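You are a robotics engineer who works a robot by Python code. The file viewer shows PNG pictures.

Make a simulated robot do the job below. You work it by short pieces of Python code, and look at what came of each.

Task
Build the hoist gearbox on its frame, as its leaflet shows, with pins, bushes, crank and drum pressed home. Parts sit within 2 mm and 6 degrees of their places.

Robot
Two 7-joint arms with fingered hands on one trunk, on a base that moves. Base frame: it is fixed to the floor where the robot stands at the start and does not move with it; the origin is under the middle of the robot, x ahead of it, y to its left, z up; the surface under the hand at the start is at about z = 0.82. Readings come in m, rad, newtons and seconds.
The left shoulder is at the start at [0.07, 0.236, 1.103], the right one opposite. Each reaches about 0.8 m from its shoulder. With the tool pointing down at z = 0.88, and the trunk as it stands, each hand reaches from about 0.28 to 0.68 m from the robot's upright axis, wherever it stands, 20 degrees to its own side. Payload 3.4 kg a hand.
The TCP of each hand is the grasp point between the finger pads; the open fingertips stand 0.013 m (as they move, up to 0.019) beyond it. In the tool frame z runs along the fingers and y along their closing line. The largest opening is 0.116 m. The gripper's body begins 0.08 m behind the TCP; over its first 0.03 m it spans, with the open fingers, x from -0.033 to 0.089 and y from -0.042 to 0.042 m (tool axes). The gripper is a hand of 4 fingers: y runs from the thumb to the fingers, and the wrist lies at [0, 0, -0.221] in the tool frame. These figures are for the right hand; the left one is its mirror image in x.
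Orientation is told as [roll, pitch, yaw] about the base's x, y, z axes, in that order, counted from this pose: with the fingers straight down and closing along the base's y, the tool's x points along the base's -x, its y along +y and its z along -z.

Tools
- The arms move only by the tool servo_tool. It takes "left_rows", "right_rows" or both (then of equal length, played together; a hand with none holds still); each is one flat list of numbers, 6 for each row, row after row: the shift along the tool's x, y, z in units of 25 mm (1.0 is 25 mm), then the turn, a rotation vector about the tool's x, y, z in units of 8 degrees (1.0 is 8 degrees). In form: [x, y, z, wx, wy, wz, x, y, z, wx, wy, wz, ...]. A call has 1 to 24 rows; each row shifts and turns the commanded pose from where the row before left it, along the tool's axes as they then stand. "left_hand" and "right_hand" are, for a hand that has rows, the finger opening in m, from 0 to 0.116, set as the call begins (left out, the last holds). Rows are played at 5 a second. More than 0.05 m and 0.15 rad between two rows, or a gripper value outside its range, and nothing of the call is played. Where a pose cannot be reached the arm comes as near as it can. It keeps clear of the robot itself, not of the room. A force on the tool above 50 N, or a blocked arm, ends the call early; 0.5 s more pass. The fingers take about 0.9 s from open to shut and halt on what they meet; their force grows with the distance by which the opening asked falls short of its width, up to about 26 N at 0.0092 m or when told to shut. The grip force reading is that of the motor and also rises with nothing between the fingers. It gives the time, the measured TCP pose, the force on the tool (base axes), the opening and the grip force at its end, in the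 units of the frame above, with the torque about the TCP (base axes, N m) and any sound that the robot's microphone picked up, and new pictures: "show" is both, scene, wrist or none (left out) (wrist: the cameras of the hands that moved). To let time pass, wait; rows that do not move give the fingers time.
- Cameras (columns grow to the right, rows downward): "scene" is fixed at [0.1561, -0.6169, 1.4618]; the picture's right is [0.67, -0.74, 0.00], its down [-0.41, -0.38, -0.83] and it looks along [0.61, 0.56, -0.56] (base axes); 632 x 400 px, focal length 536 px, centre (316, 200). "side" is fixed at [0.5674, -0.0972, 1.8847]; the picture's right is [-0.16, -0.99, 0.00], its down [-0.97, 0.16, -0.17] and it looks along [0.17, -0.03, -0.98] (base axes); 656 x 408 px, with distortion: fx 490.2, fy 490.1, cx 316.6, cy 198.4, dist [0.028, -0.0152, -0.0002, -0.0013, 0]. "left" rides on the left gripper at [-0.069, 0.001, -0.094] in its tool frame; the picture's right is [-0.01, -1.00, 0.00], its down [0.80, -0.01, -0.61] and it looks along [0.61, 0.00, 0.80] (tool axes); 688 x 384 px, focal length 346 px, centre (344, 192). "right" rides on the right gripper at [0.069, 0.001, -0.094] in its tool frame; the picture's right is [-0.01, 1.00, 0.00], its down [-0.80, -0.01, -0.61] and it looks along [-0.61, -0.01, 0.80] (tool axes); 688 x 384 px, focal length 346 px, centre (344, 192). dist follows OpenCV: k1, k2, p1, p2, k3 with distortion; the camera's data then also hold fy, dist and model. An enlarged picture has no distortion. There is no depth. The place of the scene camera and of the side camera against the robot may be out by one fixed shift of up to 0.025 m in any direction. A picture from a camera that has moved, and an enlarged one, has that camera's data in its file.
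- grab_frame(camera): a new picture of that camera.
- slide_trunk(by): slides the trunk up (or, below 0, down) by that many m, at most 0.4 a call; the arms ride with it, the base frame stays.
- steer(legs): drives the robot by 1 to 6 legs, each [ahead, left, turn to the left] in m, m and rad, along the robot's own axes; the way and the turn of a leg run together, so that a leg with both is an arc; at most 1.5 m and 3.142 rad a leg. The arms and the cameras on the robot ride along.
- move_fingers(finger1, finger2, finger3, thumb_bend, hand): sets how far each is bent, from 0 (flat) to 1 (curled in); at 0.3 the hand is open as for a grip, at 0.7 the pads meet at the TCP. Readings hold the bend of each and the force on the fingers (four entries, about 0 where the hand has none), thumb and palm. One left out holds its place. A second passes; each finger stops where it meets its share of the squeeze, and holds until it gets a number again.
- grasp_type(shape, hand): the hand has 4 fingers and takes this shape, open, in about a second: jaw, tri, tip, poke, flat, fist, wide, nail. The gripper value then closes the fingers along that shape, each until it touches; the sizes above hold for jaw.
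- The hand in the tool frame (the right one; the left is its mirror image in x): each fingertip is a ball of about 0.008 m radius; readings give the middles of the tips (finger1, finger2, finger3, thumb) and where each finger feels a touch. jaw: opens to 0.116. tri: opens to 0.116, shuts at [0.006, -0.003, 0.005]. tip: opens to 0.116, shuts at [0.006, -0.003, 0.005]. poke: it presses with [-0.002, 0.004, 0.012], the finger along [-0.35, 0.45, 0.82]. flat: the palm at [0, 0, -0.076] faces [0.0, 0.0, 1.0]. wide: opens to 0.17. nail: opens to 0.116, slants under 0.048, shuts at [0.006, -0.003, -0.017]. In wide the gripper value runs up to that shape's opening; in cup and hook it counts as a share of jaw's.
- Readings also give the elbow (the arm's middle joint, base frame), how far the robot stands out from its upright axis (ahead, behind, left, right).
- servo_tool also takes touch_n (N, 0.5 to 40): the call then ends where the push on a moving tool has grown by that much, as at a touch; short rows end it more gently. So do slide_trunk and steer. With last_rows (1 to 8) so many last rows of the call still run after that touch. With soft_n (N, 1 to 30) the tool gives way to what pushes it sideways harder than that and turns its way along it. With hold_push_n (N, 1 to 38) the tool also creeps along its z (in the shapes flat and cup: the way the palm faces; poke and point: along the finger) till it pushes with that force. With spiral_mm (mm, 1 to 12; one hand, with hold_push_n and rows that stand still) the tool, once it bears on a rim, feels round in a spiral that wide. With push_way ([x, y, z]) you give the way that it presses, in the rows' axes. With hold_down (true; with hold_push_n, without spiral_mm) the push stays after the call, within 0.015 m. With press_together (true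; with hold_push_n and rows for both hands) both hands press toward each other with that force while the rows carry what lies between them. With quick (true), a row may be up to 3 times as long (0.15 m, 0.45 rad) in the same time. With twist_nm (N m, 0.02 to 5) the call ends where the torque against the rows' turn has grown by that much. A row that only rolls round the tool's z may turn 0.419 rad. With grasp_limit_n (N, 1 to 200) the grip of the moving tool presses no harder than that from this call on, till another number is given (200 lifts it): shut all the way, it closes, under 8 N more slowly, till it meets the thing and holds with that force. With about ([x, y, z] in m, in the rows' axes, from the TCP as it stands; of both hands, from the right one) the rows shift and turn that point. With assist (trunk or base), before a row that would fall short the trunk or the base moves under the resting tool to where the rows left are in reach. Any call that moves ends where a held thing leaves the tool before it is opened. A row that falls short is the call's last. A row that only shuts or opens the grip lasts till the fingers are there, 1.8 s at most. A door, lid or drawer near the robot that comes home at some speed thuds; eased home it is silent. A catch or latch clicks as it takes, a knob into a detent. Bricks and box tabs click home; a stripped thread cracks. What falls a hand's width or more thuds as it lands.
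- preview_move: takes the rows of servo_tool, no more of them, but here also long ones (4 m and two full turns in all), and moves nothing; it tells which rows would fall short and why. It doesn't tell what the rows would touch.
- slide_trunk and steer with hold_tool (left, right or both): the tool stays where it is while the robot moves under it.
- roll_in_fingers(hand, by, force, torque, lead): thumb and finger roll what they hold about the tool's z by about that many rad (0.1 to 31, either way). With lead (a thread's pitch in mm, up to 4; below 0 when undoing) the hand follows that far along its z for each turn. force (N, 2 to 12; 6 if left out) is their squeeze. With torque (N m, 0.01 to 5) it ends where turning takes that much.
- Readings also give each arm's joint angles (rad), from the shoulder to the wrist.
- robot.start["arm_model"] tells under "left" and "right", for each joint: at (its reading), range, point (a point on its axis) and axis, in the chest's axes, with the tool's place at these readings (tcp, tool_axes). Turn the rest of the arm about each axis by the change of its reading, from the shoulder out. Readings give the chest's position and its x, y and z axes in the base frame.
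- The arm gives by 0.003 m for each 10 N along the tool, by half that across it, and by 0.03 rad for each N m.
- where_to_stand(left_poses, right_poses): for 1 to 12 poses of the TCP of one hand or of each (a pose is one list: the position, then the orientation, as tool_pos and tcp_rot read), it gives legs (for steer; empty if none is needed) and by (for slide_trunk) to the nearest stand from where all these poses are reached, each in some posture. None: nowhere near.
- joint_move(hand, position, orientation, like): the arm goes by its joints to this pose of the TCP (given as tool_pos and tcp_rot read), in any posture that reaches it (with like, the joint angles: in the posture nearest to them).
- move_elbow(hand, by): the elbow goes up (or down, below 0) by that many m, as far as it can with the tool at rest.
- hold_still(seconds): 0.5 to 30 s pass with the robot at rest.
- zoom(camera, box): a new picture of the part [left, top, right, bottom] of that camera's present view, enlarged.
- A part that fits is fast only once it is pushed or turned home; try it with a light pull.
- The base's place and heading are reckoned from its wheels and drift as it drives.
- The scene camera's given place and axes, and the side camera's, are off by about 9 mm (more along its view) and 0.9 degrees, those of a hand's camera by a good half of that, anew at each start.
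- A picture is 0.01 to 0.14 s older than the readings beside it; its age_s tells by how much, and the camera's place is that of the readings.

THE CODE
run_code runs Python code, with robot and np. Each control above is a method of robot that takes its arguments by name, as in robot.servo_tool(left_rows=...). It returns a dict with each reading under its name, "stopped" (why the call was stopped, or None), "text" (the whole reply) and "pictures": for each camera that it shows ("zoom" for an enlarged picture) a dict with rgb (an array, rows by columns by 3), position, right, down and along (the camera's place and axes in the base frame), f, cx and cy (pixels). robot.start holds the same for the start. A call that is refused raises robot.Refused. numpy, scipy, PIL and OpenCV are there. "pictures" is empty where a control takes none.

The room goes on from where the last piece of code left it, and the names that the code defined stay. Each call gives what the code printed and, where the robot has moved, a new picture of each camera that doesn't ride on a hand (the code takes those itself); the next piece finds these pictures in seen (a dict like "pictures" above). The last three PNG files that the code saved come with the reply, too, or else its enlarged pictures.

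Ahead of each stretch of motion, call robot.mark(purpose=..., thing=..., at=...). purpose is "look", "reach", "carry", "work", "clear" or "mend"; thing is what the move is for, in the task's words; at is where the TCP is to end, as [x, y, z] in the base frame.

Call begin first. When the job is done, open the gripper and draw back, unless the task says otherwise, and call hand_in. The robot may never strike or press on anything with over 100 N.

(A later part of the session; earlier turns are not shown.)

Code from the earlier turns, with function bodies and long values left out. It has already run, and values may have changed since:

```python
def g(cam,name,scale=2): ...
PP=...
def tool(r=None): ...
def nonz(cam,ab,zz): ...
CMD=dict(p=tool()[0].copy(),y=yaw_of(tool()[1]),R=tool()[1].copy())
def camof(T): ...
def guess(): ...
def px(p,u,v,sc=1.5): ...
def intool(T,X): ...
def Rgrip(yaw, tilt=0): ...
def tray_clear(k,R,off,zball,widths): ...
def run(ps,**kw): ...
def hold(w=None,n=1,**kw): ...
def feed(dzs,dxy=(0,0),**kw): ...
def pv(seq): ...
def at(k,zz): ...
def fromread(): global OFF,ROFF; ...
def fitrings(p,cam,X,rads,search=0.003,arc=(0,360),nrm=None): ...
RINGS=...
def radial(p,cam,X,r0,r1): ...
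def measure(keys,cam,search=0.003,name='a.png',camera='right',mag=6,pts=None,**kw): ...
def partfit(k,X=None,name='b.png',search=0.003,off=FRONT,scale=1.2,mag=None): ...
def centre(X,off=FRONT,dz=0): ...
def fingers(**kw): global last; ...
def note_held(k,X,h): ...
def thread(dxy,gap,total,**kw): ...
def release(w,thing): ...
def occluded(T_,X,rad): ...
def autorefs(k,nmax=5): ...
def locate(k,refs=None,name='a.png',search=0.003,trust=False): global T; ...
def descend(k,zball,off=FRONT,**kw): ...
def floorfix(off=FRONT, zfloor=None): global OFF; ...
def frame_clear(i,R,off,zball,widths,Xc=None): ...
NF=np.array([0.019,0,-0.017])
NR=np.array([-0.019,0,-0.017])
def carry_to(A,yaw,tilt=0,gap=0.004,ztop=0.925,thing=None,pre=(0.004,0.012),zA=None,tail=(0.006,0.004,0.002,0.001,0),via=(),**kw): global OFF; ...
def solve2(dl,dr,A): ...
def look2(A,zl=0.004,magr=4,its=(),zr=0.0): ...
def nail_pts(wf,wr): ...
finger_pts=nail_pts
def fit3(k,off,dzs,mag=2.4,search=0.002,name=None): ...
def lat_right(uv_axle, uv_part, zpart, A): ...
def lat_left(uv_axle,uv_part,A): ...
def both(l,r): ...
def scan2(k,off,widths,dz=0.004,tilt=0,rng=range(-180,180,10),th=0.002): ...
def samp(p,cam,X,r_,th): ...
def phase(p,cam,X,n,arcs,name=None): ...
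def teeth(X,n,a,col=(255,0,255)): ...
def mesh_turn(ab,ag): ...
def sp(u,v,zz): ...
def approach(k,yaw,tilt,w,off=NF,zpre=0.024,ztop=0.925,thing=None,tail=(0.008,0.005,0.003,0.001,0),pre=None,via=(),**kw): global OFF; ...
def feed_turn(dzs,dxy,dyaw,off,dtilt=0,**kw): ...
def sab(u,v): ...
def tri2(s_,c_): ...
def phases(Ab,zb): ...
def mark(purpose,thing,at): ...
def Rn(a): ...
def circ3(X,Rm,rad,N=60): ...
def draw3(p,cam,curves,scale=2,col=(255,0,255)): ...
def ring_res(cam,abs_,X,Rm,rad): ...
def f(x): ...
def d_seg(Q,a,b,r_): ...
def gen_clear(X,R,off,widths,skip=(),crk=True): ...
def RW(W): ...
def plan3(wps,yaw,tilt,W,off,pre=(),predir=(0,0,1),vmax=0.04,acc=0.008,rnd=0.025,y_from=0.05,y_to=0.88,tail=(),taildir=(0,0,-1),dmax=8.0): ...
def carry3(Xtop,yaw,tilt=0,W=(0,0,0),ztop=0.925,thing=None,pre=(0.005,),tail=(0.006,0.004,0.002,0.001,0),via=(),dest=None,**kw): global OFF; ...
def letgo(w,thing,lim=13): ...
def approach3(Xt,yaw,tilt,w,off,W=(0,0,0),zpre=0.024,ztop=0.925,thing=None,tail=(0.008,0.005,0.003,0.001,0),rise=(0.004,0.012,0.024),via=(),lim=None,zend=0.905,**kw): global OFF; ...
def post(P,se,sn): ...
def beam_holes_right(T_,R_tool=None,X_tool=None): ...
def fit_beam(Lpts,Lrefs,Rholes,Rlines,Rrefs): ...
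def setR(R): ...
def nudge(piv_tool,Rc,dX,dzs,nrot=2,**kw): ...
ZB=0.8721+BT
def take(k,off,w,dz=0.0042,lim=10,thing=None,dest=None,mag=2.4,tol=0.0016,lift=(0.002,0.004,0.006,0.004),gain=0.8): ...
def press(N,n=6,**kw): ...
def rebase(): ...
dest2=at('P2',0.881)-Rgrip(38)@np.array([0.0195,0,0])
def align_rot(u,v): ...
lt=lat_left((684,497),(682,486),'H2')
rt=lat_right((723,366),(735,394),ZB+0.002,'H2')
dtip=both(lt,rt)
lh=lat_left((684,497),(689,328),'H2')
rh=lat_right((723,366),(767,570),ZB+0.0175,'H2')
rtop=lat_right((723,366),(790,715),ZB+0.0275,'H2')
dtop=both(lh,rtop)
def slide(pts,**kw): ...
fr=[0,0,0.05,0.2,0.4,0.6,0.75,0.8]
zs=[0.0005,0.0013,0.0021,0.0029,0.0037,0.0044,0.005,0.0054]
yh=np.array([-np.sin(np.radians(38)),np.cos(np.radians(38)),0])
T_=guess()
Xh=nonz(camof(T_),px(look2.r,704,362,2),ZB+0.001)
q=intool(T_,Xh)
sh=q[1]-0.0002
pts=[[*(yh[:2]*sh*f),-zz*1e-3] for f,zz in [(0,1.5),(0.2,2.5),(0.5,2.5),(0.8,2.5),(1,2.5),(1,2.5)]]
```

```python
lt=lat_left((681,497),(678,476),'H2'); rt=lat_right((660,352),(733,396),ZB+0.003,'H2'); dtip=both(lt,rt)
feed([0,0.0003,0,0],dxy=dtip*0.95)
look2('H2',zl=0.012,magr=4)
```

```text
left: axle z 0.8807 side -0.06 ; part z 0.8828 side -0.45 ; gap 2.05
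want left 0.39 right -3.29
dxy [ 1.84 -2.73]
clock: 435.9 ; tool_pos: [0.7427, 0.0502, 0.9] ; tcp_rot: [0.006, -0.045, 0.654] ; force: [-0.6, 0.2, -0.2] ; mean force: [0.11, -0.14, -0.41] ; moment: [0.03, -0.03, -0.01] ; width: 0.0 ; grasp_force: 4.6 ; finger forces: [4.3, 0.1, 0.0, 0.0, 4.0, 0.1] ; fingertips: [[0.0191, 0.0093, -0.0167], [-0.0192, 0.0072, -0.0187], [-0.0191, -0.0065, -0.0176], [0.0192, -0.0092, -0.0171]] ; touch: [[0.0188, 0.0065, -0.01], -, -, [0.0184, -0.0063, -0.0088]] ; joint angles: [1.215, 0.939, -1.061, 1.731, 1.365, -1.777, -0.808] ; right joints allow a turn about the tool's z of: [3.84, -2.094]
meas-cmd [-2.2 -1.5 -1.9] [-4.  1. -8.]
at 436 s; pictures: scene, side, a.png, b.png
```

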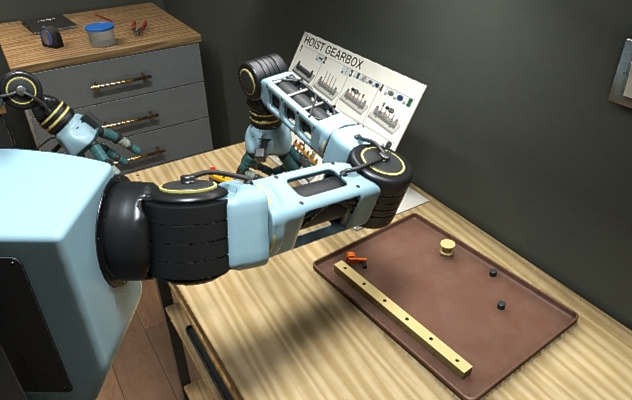

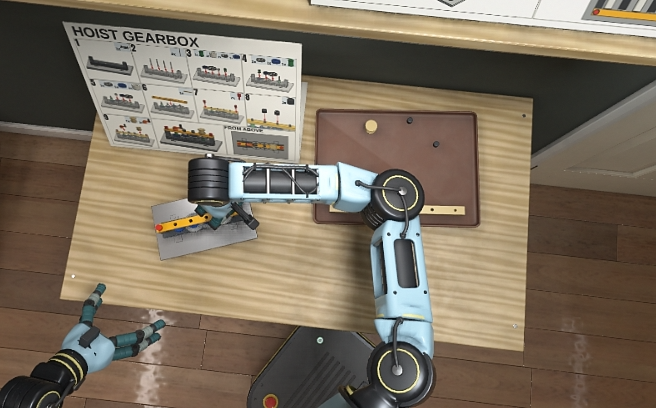

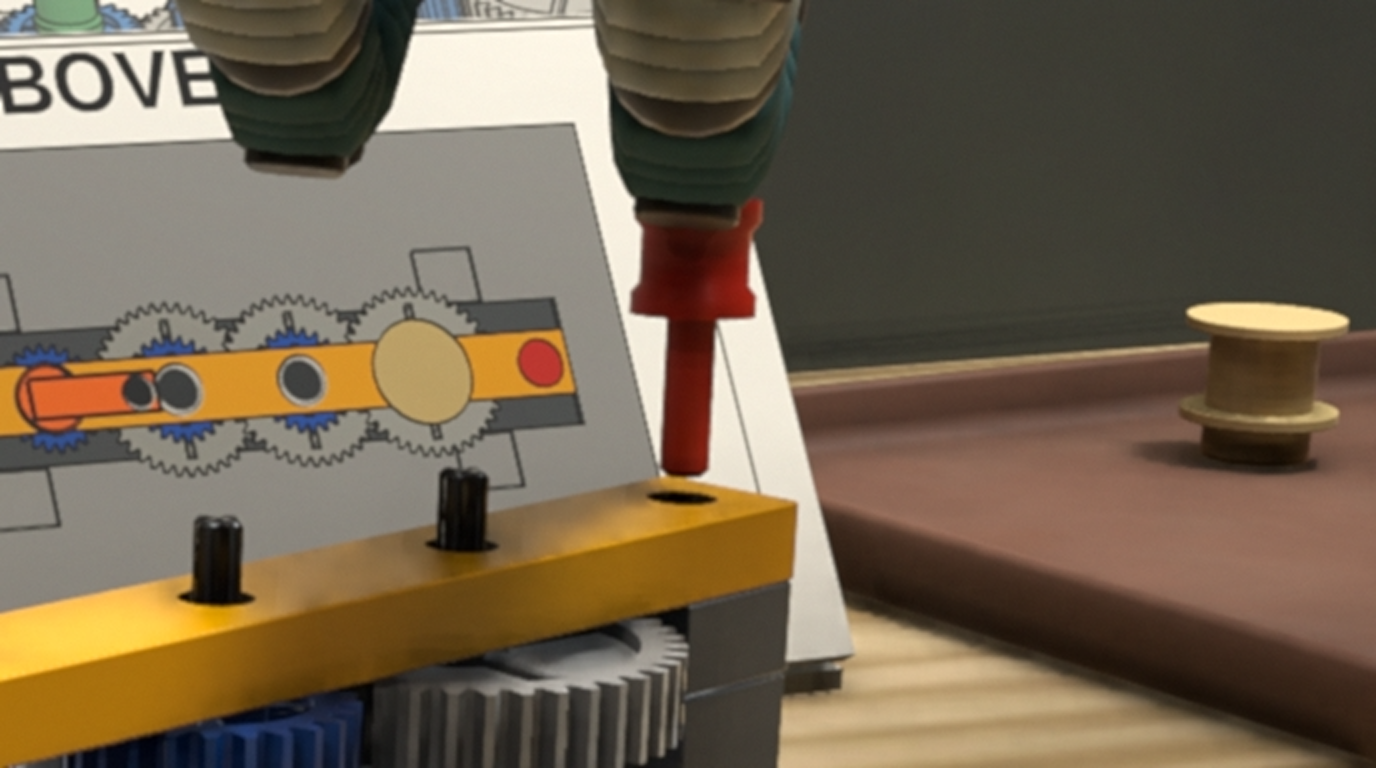

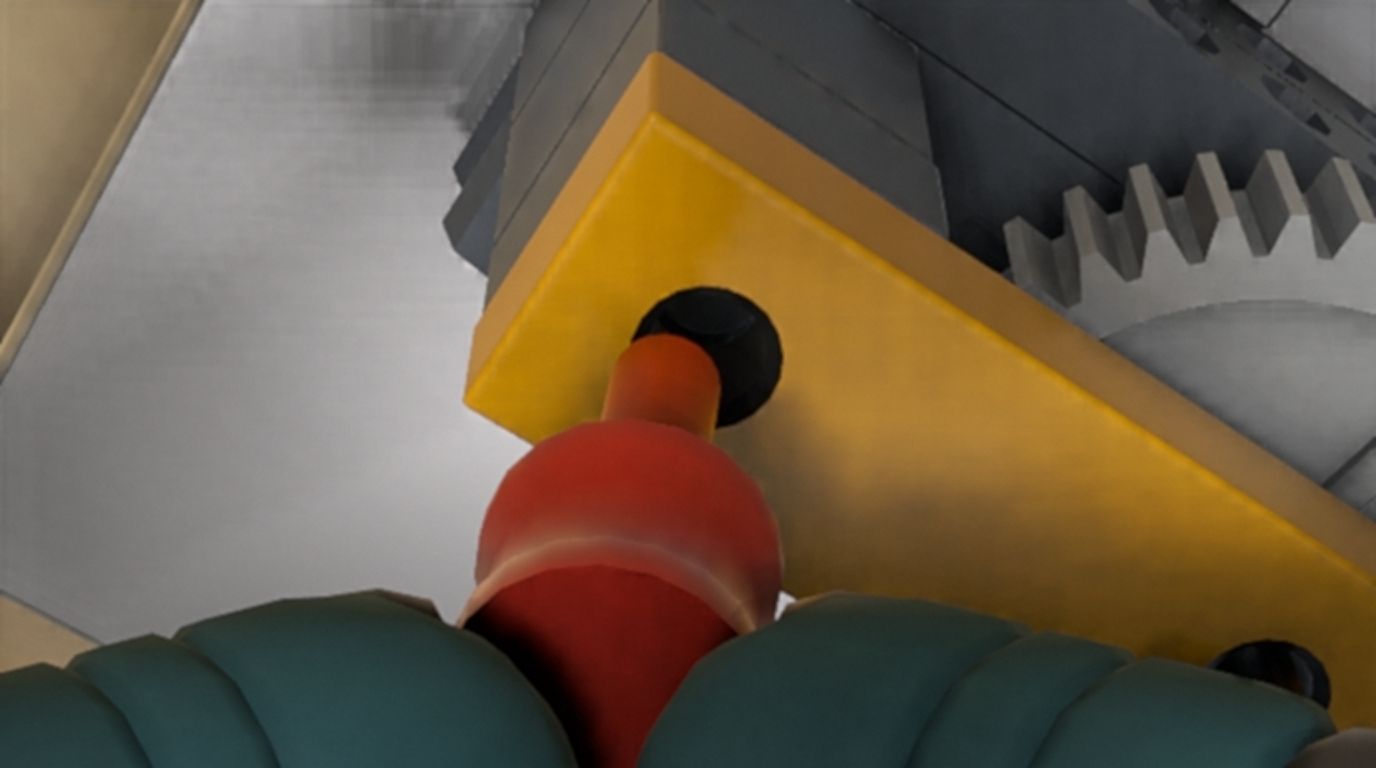

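```python
lt=lat_left((682,497),(685,470),'H2'); rt=lat_right((707,357),(665,390),ZB+0.0035,'H2'); dtip=both(lt,rt)
feed([0.0005,0.0007,0.0004,0],dxy=dtip*0.85)
look2('H2',zl=0.012,magr=4)
```

```text
left: axle z 0.8807 side 0.03 ; part z 0.8834 side 0.18 ; gap 2.66
want left -0.15 right 1.80
dxy [-1.06  1.46]
clock: 436.8 ; tool_pos: [0.7397, 0.0517, 0.8996] ; tcp_rot: [0.006, -0.045, 0.654] ; force: [0.2, 0.5, -0.1] ; moment: [-0.04, 0.01, -0.03] ; width: 0.0 ; grasp_force: 4.5 ; finger forces: [4.1, 0.0, 0.1, 0.0, 3.9, 0.1] ; fingertips: [[0.0191, 0.0093, -0.0167], [-0.0191, 0.007, -0.0179], [-0.0191, -0.0065, -0.0176], [0.0192, -0.0092, -0.0171]] ; touch: [[0.0195, 0.006, -0.0091], -, -, [0.0186, -0.006, -0.0083]] ; joint angles: [1.213, 0.935, -1.061, 1.733, 1.363, -1.777, -0.803] ; right joints allow a turn about the tool's z of: [3.84, -2.094]
meas-cmd [-4.3 -1.2 -0.7] [-4.  1. -8.]
at 437 s; pictures: scene, side, a.png, b.png
```

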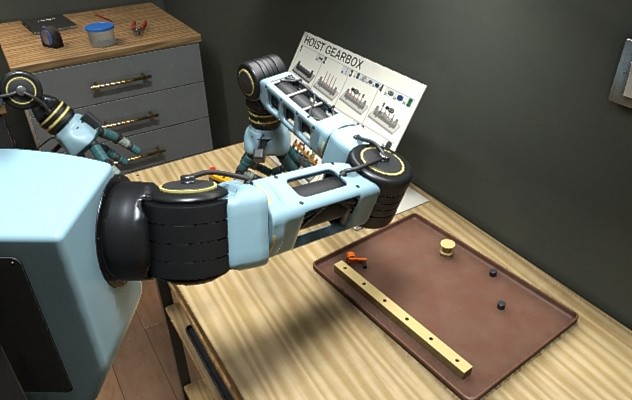

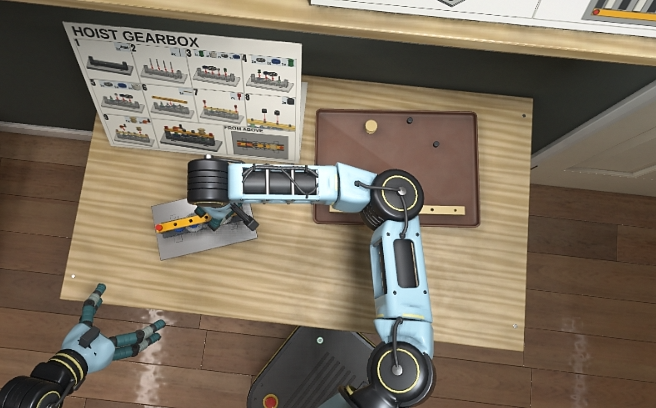

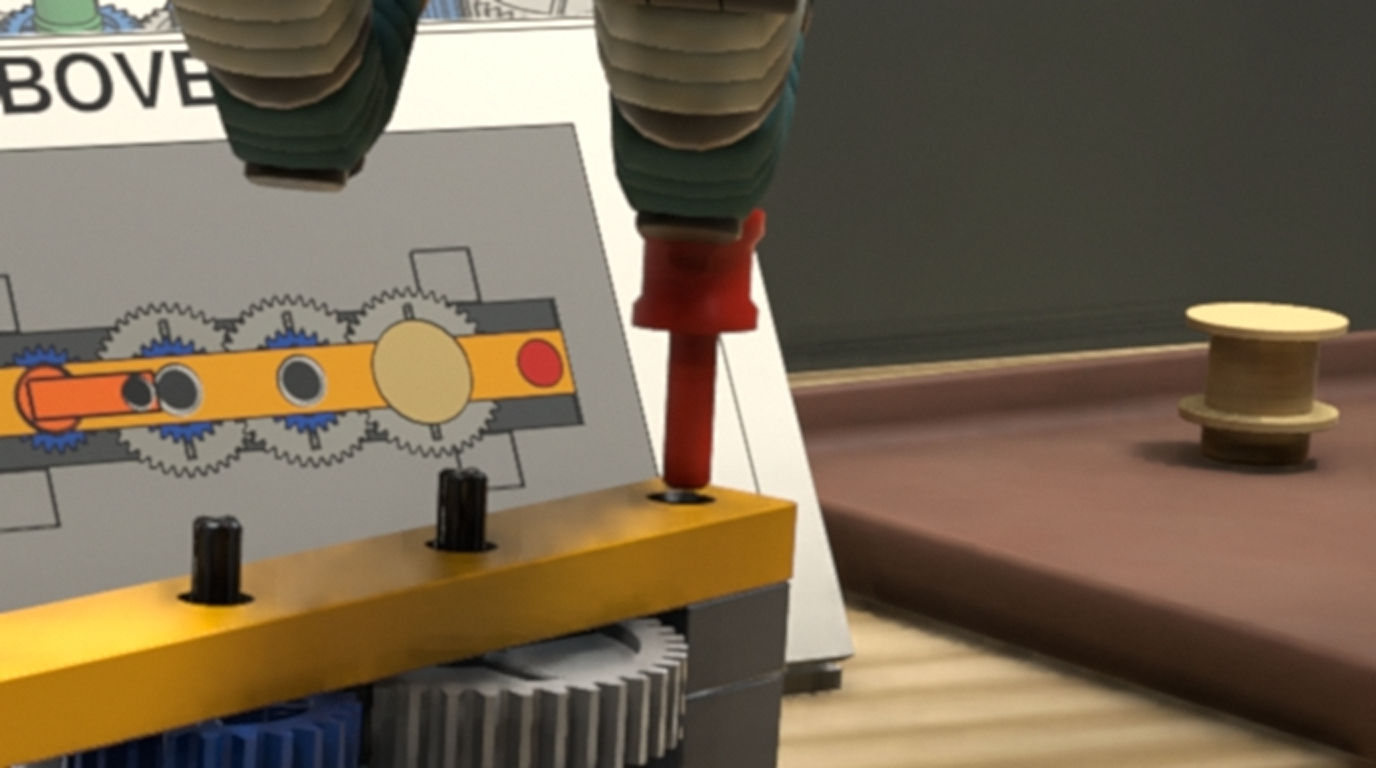

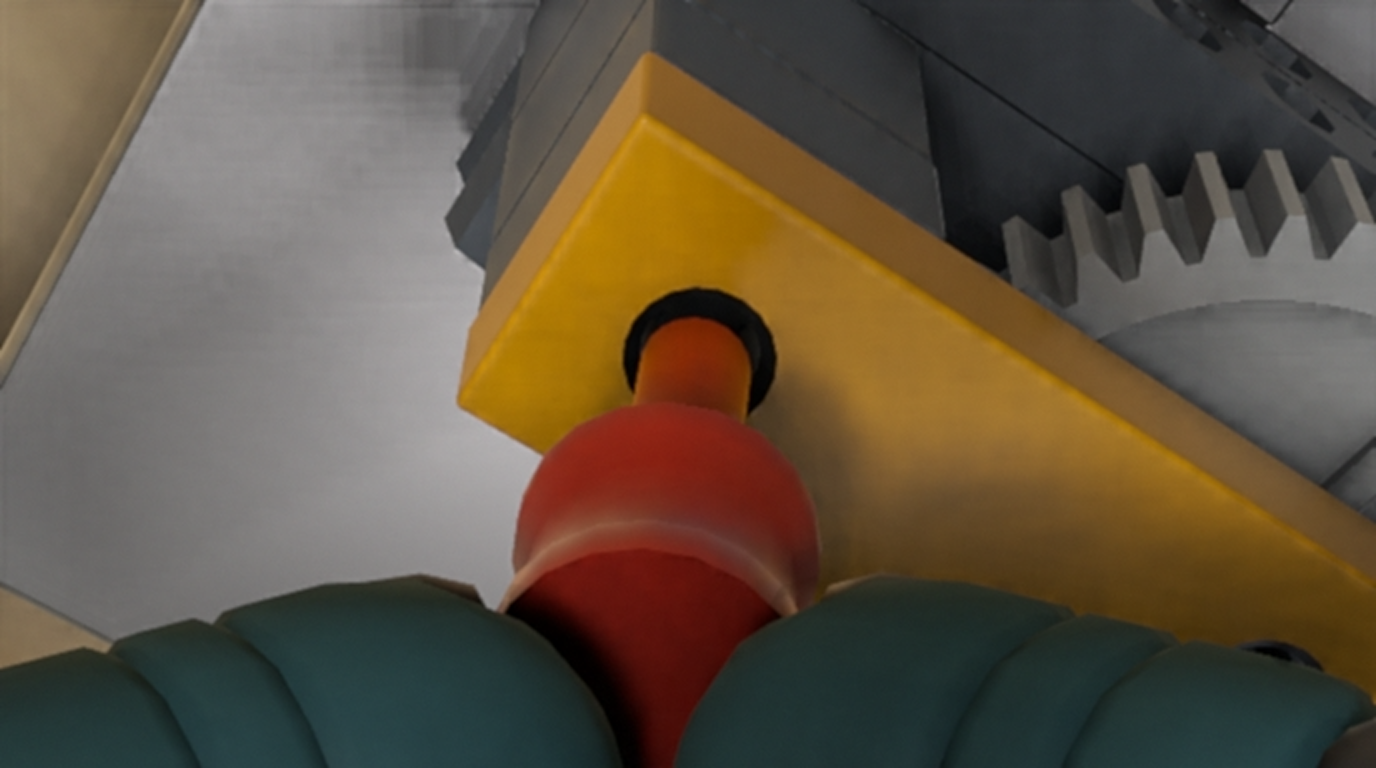

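```python
MEND=False
mark('work','red pin',dest2)
d0=np.array([0.00035,0.00035]); fr=[0,0,0,0,0.2,0.5,0.8,1,1,1]; zs=np.cumsum([0.0005,0.0008,0.0008,0.0008,0.0008,0.0008,0.001,0.001,0.001,0.001])
slide([[*(d0+yh[:2]*0.0011*f),zz] for f,zz in zip(fr,zs)],touch_n=4)
look2('H2',zl=0.012,magr=4)
```

```text
clock: 439.0 ; tool_pos: [0.7414, 0.0528, 0.894] ; tcp_rot: [0.006, -0.045, 0.654] ; force: [-0.2, -1.0, 3.1] ; moment: [-0.06, 0.0, 0.01] ; width: 0.0002 ; grasp_force: 4.5 ; finger forces: [5.0, 0.0, 0.0, 0.1, 5.4, 0.0] ; fingertips: [[0.0191, 0.0093, -0.0167], [-0.0191, 0.007, -0.0179], [-0.0191, -0.0065, -0.0176], [0.0188, -0.008, -0.0176]] ; touch: [[0.0177, 0.0053, -0.0087], -, -, [0.0193, -0.006, -0.0087]] ; joint angles: [1.203, 0.93, -1.068, 1.728, 1.353, -1.763, -0.805] ; right joints allow a turn about the tool's z of: [3.84, -2.094]
meas-cmd [-2.2 -1.3  2.2] [-4.  1. -8.]
at 439 s; pictures: scene, side, a.png, b.png
```

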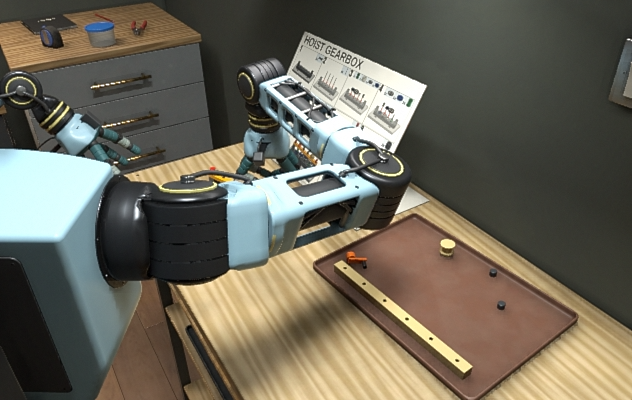

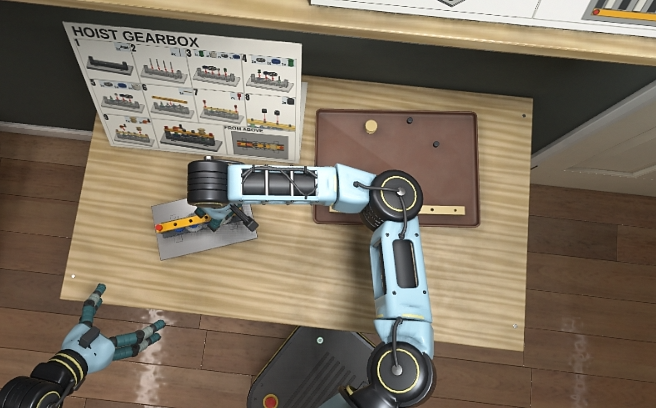

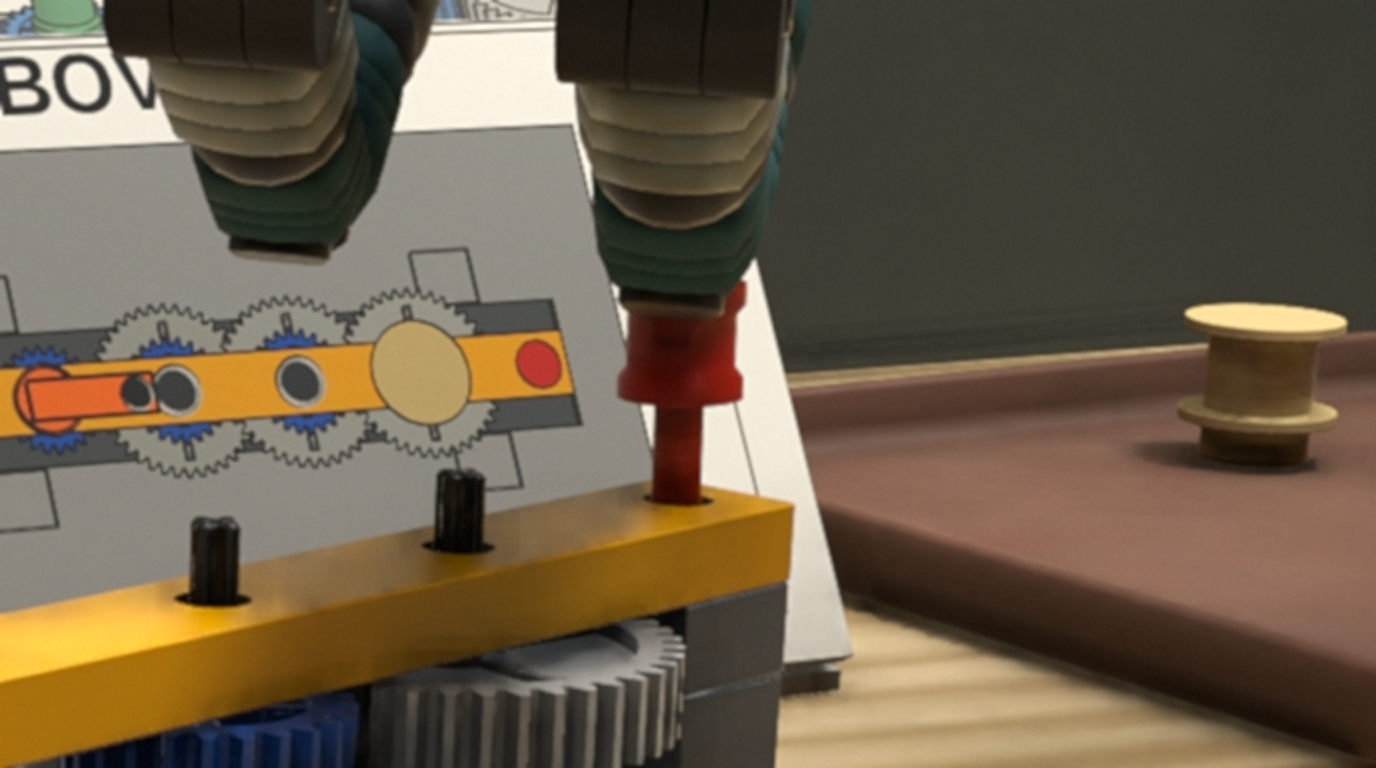

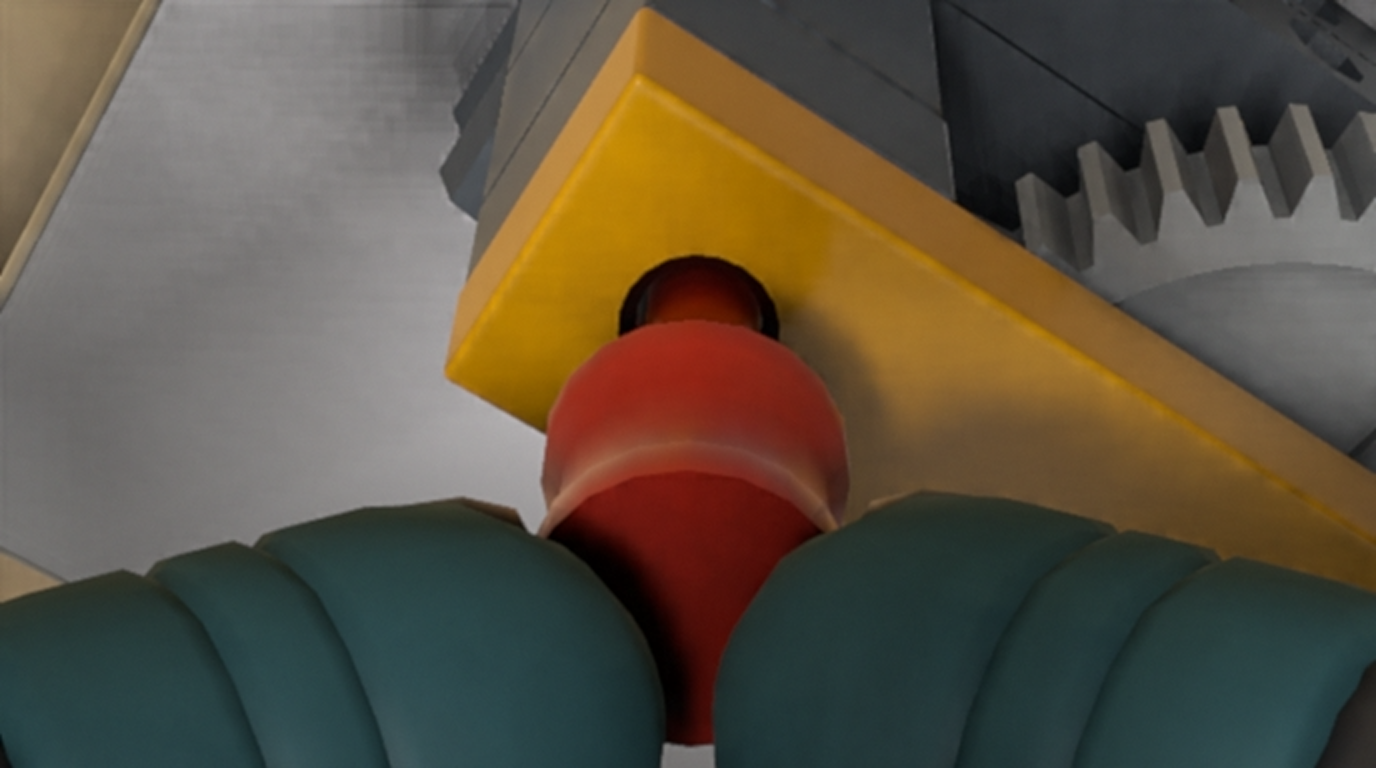

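```python
def press(N,n=6,dxy=(0,0),**kw):
    z0=tool()[0][2]; way=CMD['R'].T@np.array([0,0,-1.0])
    feed([0]*n,dxy=dxy,hold_push_n=N,push_way=[float(v) for v in way],**kw); CMD['p']=CMD['p']+np.array([0,0,tool()[0][2]-z0]); print('sank %.2f'%((z0-tool()[0][2])*1e3))
press(15,n=9,dxy=(-0.0003,-0.0002),grasp_limit_n=8)
look2('H2',zl=0.008,magr=4)
```

```text
clock: 441.2 ; tool_pos: [0.7394, 0.0532, 0.8822] ; tcp_rot: [0.007, -0.042, 0.654] ; force: [1.3, -0.3, 12.5] ; mean force: [0.28, -0.1, 7.31] ; moment: [-0.15, 0.22, 0.04] ; width: 0.0012 ; grasp_force: 8.0 ; finger forces: [12.9, 0.1, 0.0, 0.0, 13.1, 0.0] ; fingertips: [[0.0189, 0.0085, -0.018], [-0.0187, 0.0064, -0.0191], [-0.0189, -0.0056, -0.0186], [0.0187, -0.0088, -0.0175]] ; touch: [[0.0195, 0.0061, -0.0104], -, -, [0.0191, -0.0057, -0.0104]] ; joint angles: [1.18, 0.93, -1.075, 1.724, 1.34, -1.74, -0.808] ; right joints allow a turn about the tool's z of: [3.84, -2.094] ; heard: snap
meas-cmd [-3.9 -0.7 -9.6] [-5.  4. -8.]
sank 11.80
at 441 s; pictures: scene, side, a.png, b.png
```

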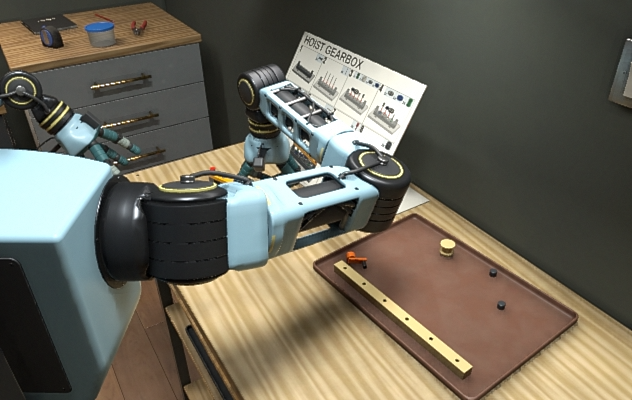

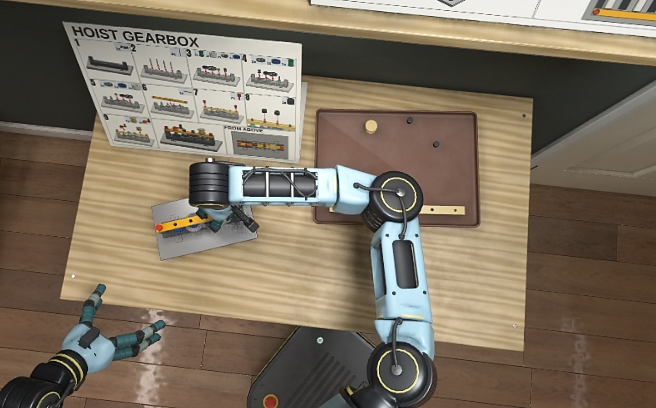

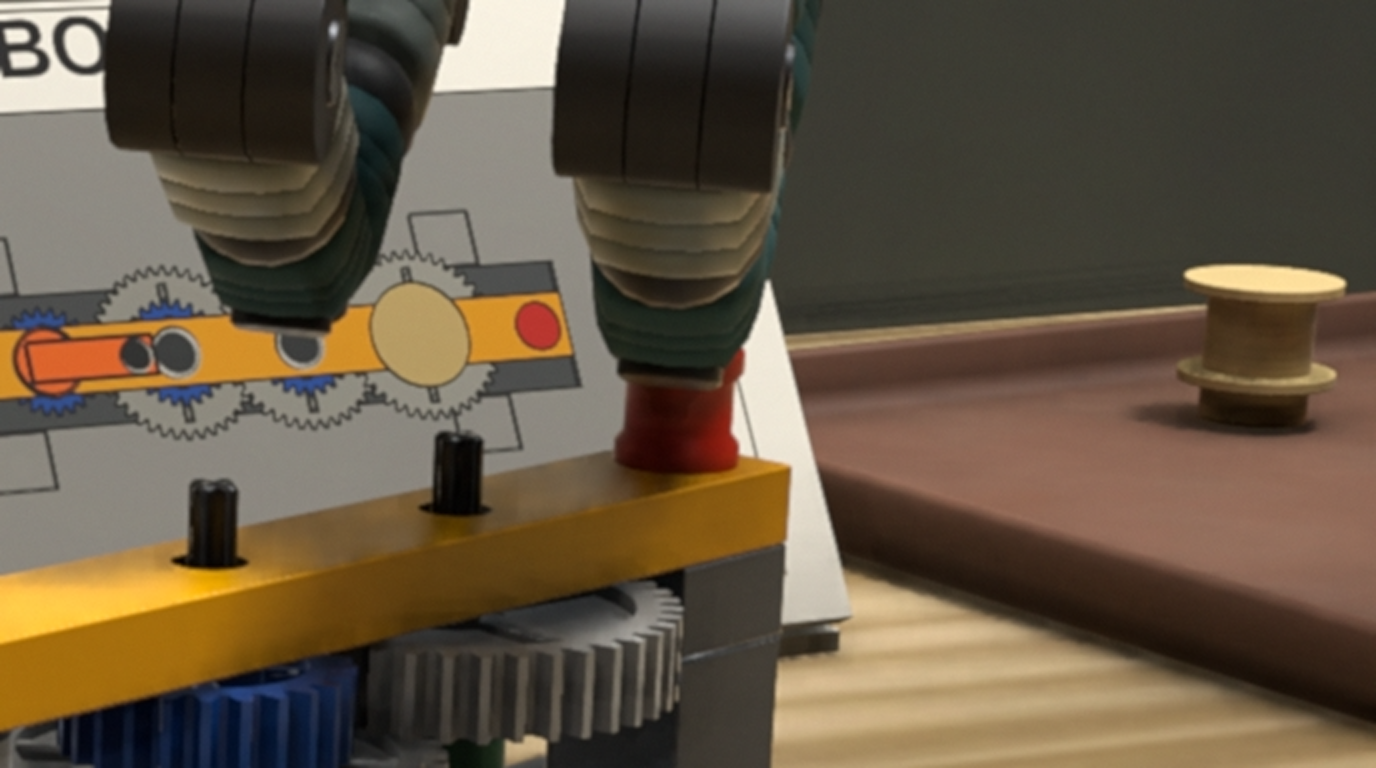

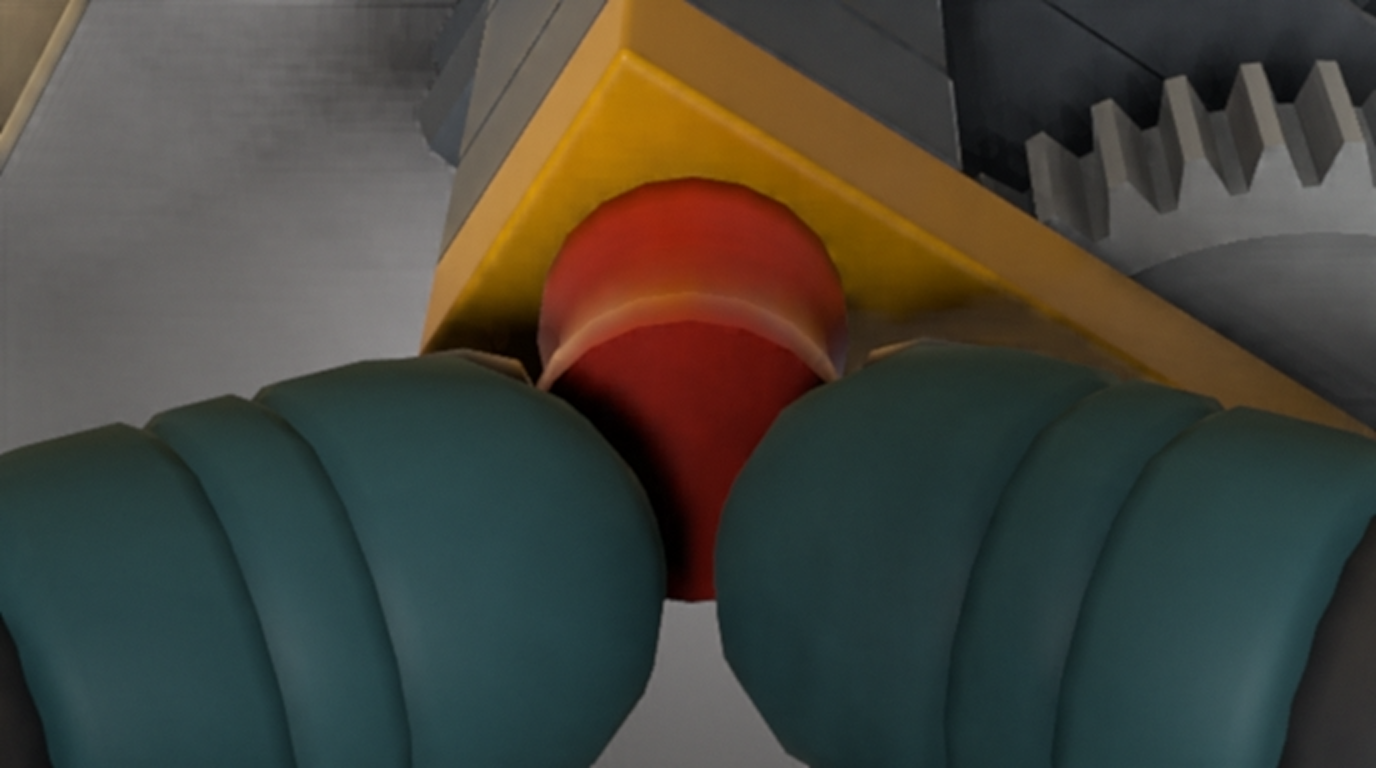

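```python
feed([-0.003,-0.003,-0.002,0,0])
look2('H2',zl=0.008,magr=4)
print(PP['bushA'],PP['bushB'],PP['drum'],RINGS)
```

```text
clock: 442.5 ; tool_pos: [0.7397, 0.0522, 0.8829] ; tcp_rot: [0.008, -0.048, 0.656] ; force: [-0.9, 0.4, -3.0] ; mean force: [-1.47, 0.46, -2.73] ; moment: [0.02, -0.04, -0.05] ; width: 0.0 ; grasp_force: 8.0 ; finger forces: [7.4, 0.0, 0.1, 0.0, 5.7, 0.0] ; fingertips: [[0.0198, 0.0092, -0.0168], [-0.0187, 0.0064, -0.0191], [-0.0189, -0.0056, -0.0186], [0.0186, -0.0075, -0.0163]] ; touch: [[0.0192, 0.0055, -0.0082], -, -, [0.0186, -0.006, -0.0099]] ; joint angles: [1.182, 0.937, -1.07, 1.738, 1.34, -1.74, -0.803] ; right joints allow a turn about the tool's z of: [3.84, -2.094]
meas-cmd [-3.6 -1.7 -5.1] [-1. -0. -6.]
[ 0.80365209 -0.40876301  0.83376488] [ 0.86781087 -0.36274586  0.83375391] [ 0.86599214 -0.2729034   0.84750189] {'green': (0.00565, 0.00335), 'white': (0.00565, 0.00335), 'blue': (0.00335, 0.00865), 'big': (0.00335, 0.0046, 0.0169), 'b': (0.0033,), 'H': (0.00335,), 'pin': (0.00595,), 'drum': (0.013,), 'knob': (0.0039,), 'co': (0.00415,), 'bush': (0.0052,), 'co_': (0.00415,)}
at 443 s; pictures: scene, side, a.png, b.png
```

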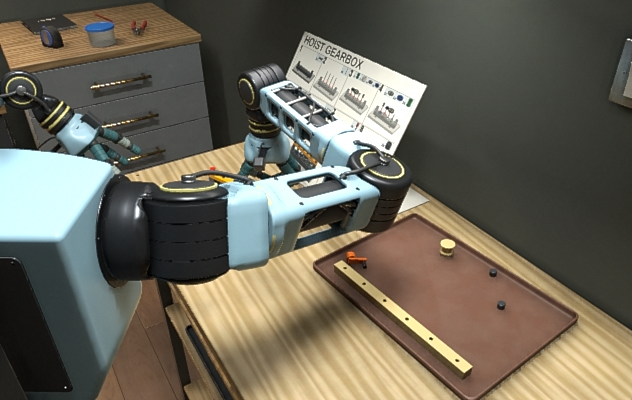

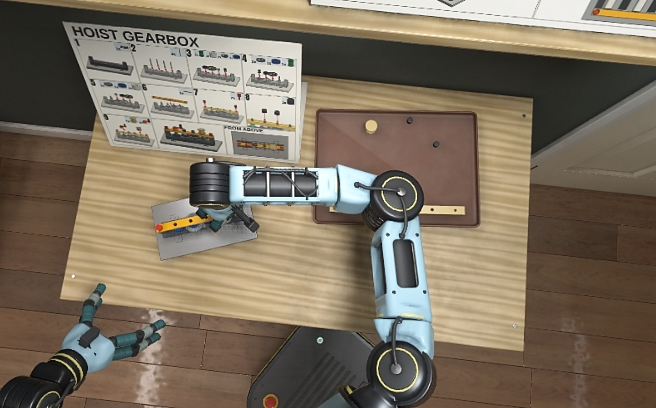

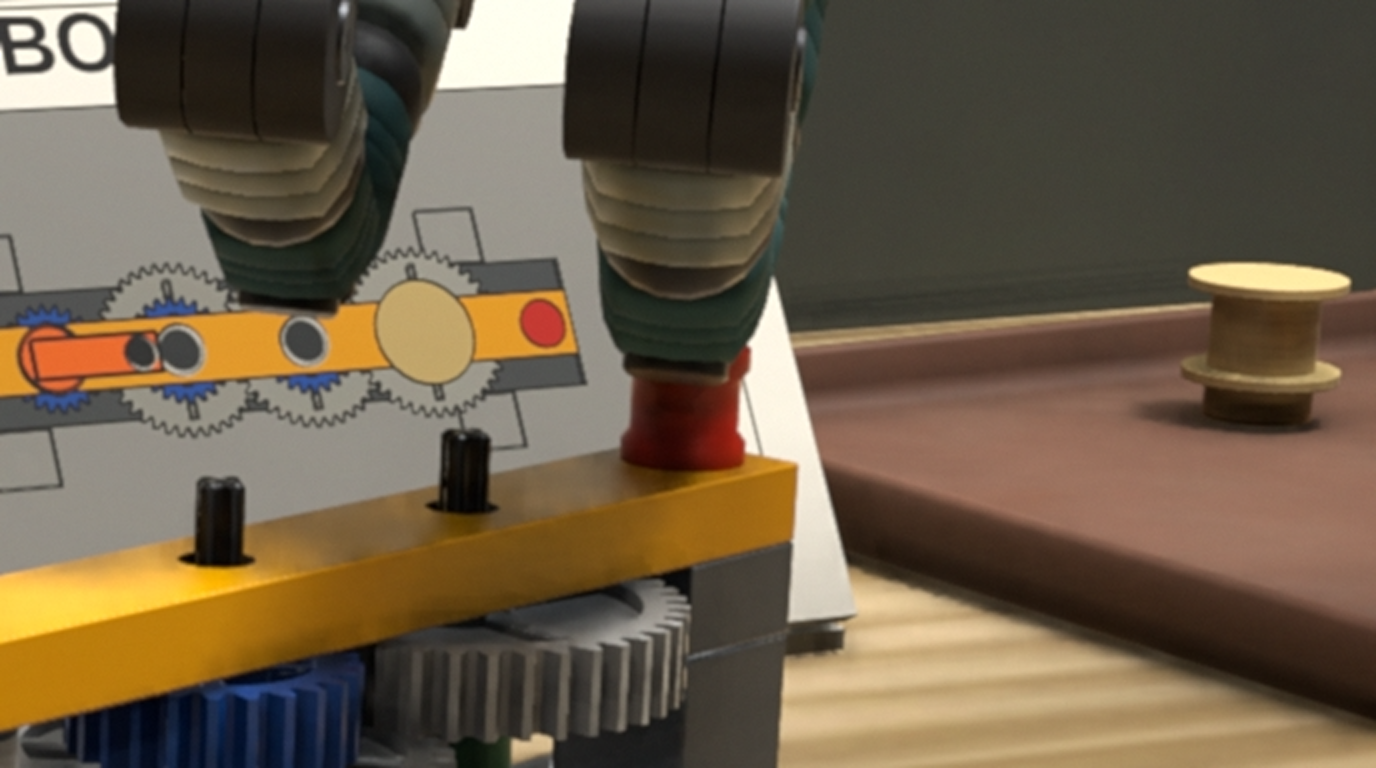

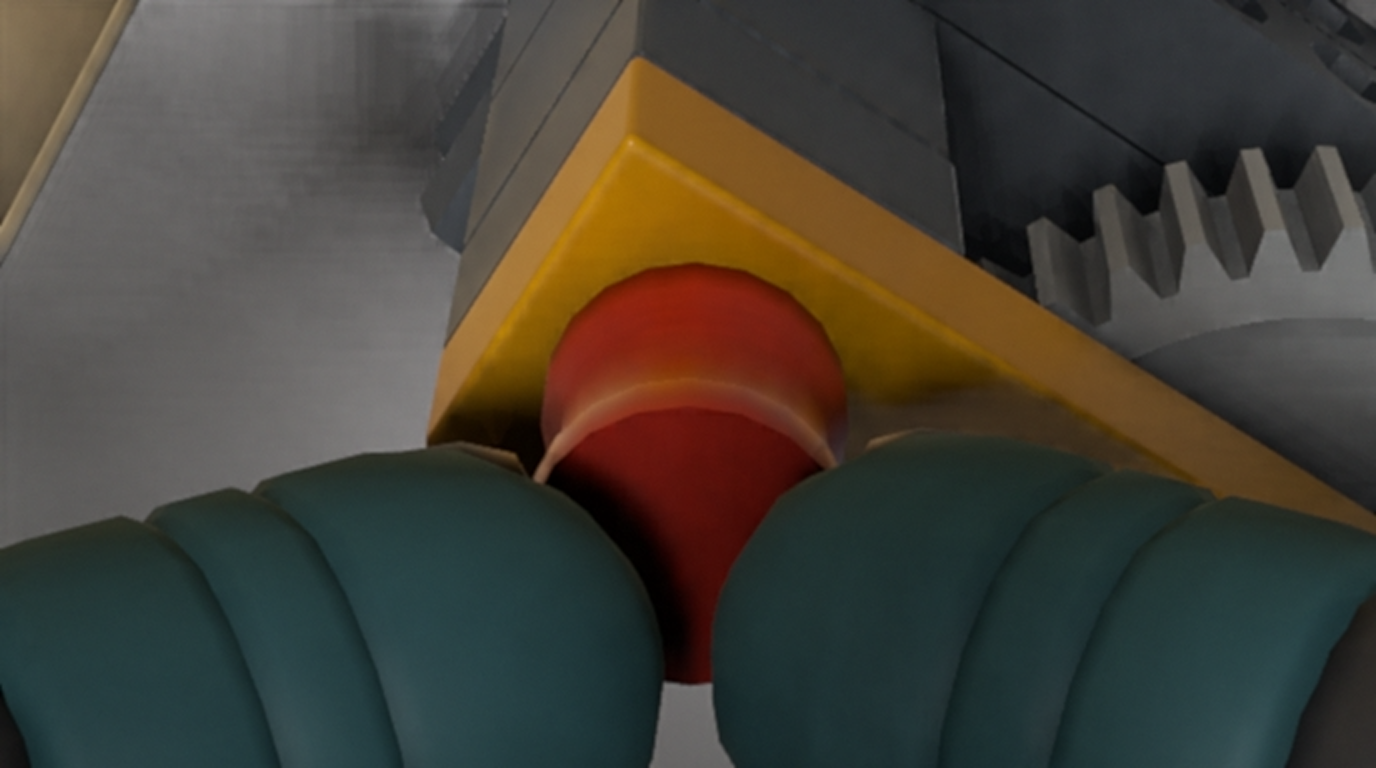

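```python
nw=np.array([0.96,-0.28,0])
for k in ['bushA','bushB']:
  for yaw in [0,20,38]:
    R=Rgrip(yaw,0); X=PP[k]+[0,0,0.0045]; Q,rr=finger_pts(0.0105,0.0105); Q=X+(Q-NR)@R.T
    p=X-R@NR
    print(k,yaw,'finger n %.3f tcp n %.3f'%((Q@nw+rr).max(),p@nw),gen_clear(X,R,NR,[(0.0105,0.0105)],skip=[k],crk=False))
    ps=[(CMD['p']+[0,0,0.05],CMD['R'],38,0),(np.array([0.755,-0.15,0.93]),Rgrip(yaw,0),yaw,0),(p+[0,0,0.07],R,yaw,0),(p,R,yaw,0)]
    run(ps,preview=True)
print(NR,NF)
```

```text
bushA 0 finger n 0.915 tcp n 0.868 (np.float64(0.006364882425840013), 'floor')
4 rows: every row is in reach
bushA 20 finger n 0.933 tcp n 0.871 (np.float64(0.006364882425840013), 'floor')
4 rows: every row is in reach
bushA 38 finger n 0.945 tcp n 0.875 (np.float64(0.006364882425840013), 'floor')
4 rows: every row is in reach
bushB 0 finger n 0.964 tcp n 0.916 (np.float64(0.005387676089548155), 'rim0')
4 rows: every row is in reach
bushB 20 finger n 0.982 tcp n 0.919 (np.float64(0.0012789110927234875), 'rim0')
4 rows: every row is in reach
bushB 38 finger n 0.994 tcp n 0.924 (np.float64(-0.0016083622484174102), 'rim0')
4 rows: every row is in reach
[-0.019  0.    -0.017] [ 0.019  0.    -0.017]
at 443 s; pictures: scene, side
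```

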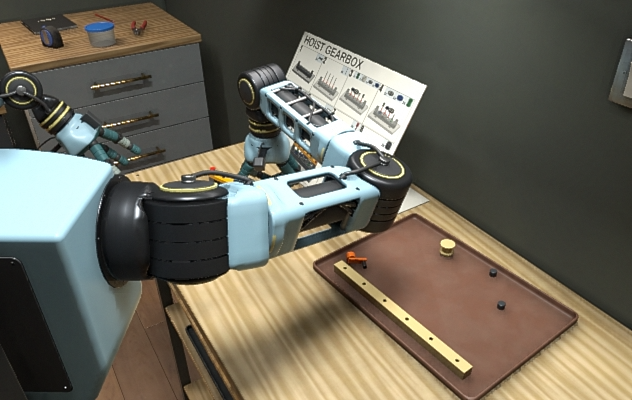

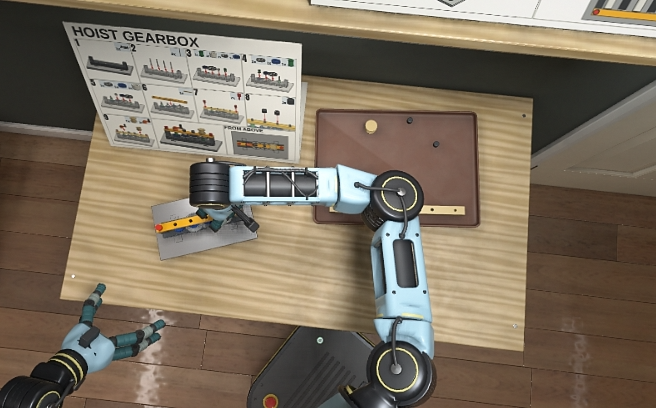

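```python
if letgo(0.0105,'red pin'):
    rebase()
    OFFT=np.array([-0.0035,-0.0016,-0.0032])
    approach3(PP['bushA'],30,0,0.0105,NR,thing='black bush',ztop=0.935,via=[(0.755,-0.15)],zend=0.89)
    X2=partfit('bushA',off=NR,search=0.005); g('right','a.png',2)
```

```text
meas-cmd [-3.  -1.6 -3.6] [-0. -1. -5.]
released True [0.0, 0.0, 0.0, 0.0, 0.1, 0.0] 0.0108
meas-cmd [-3.  -1.6 -3.4]
24 rows
meas-cmd [-3.4 -0.7 -3.9] [ 1. -1.  1.]
OFF [-3.17 -0.69 -3.64] [1.026, 2.047, -1.426, 1.585, 1.822, -1.225, -1.876]
part top rel. pinch (to cam, y, down) [-1.64 -1.67 23.58] sc 4.1
at 449 s; pictures: scene, side, b.png, a.png
```

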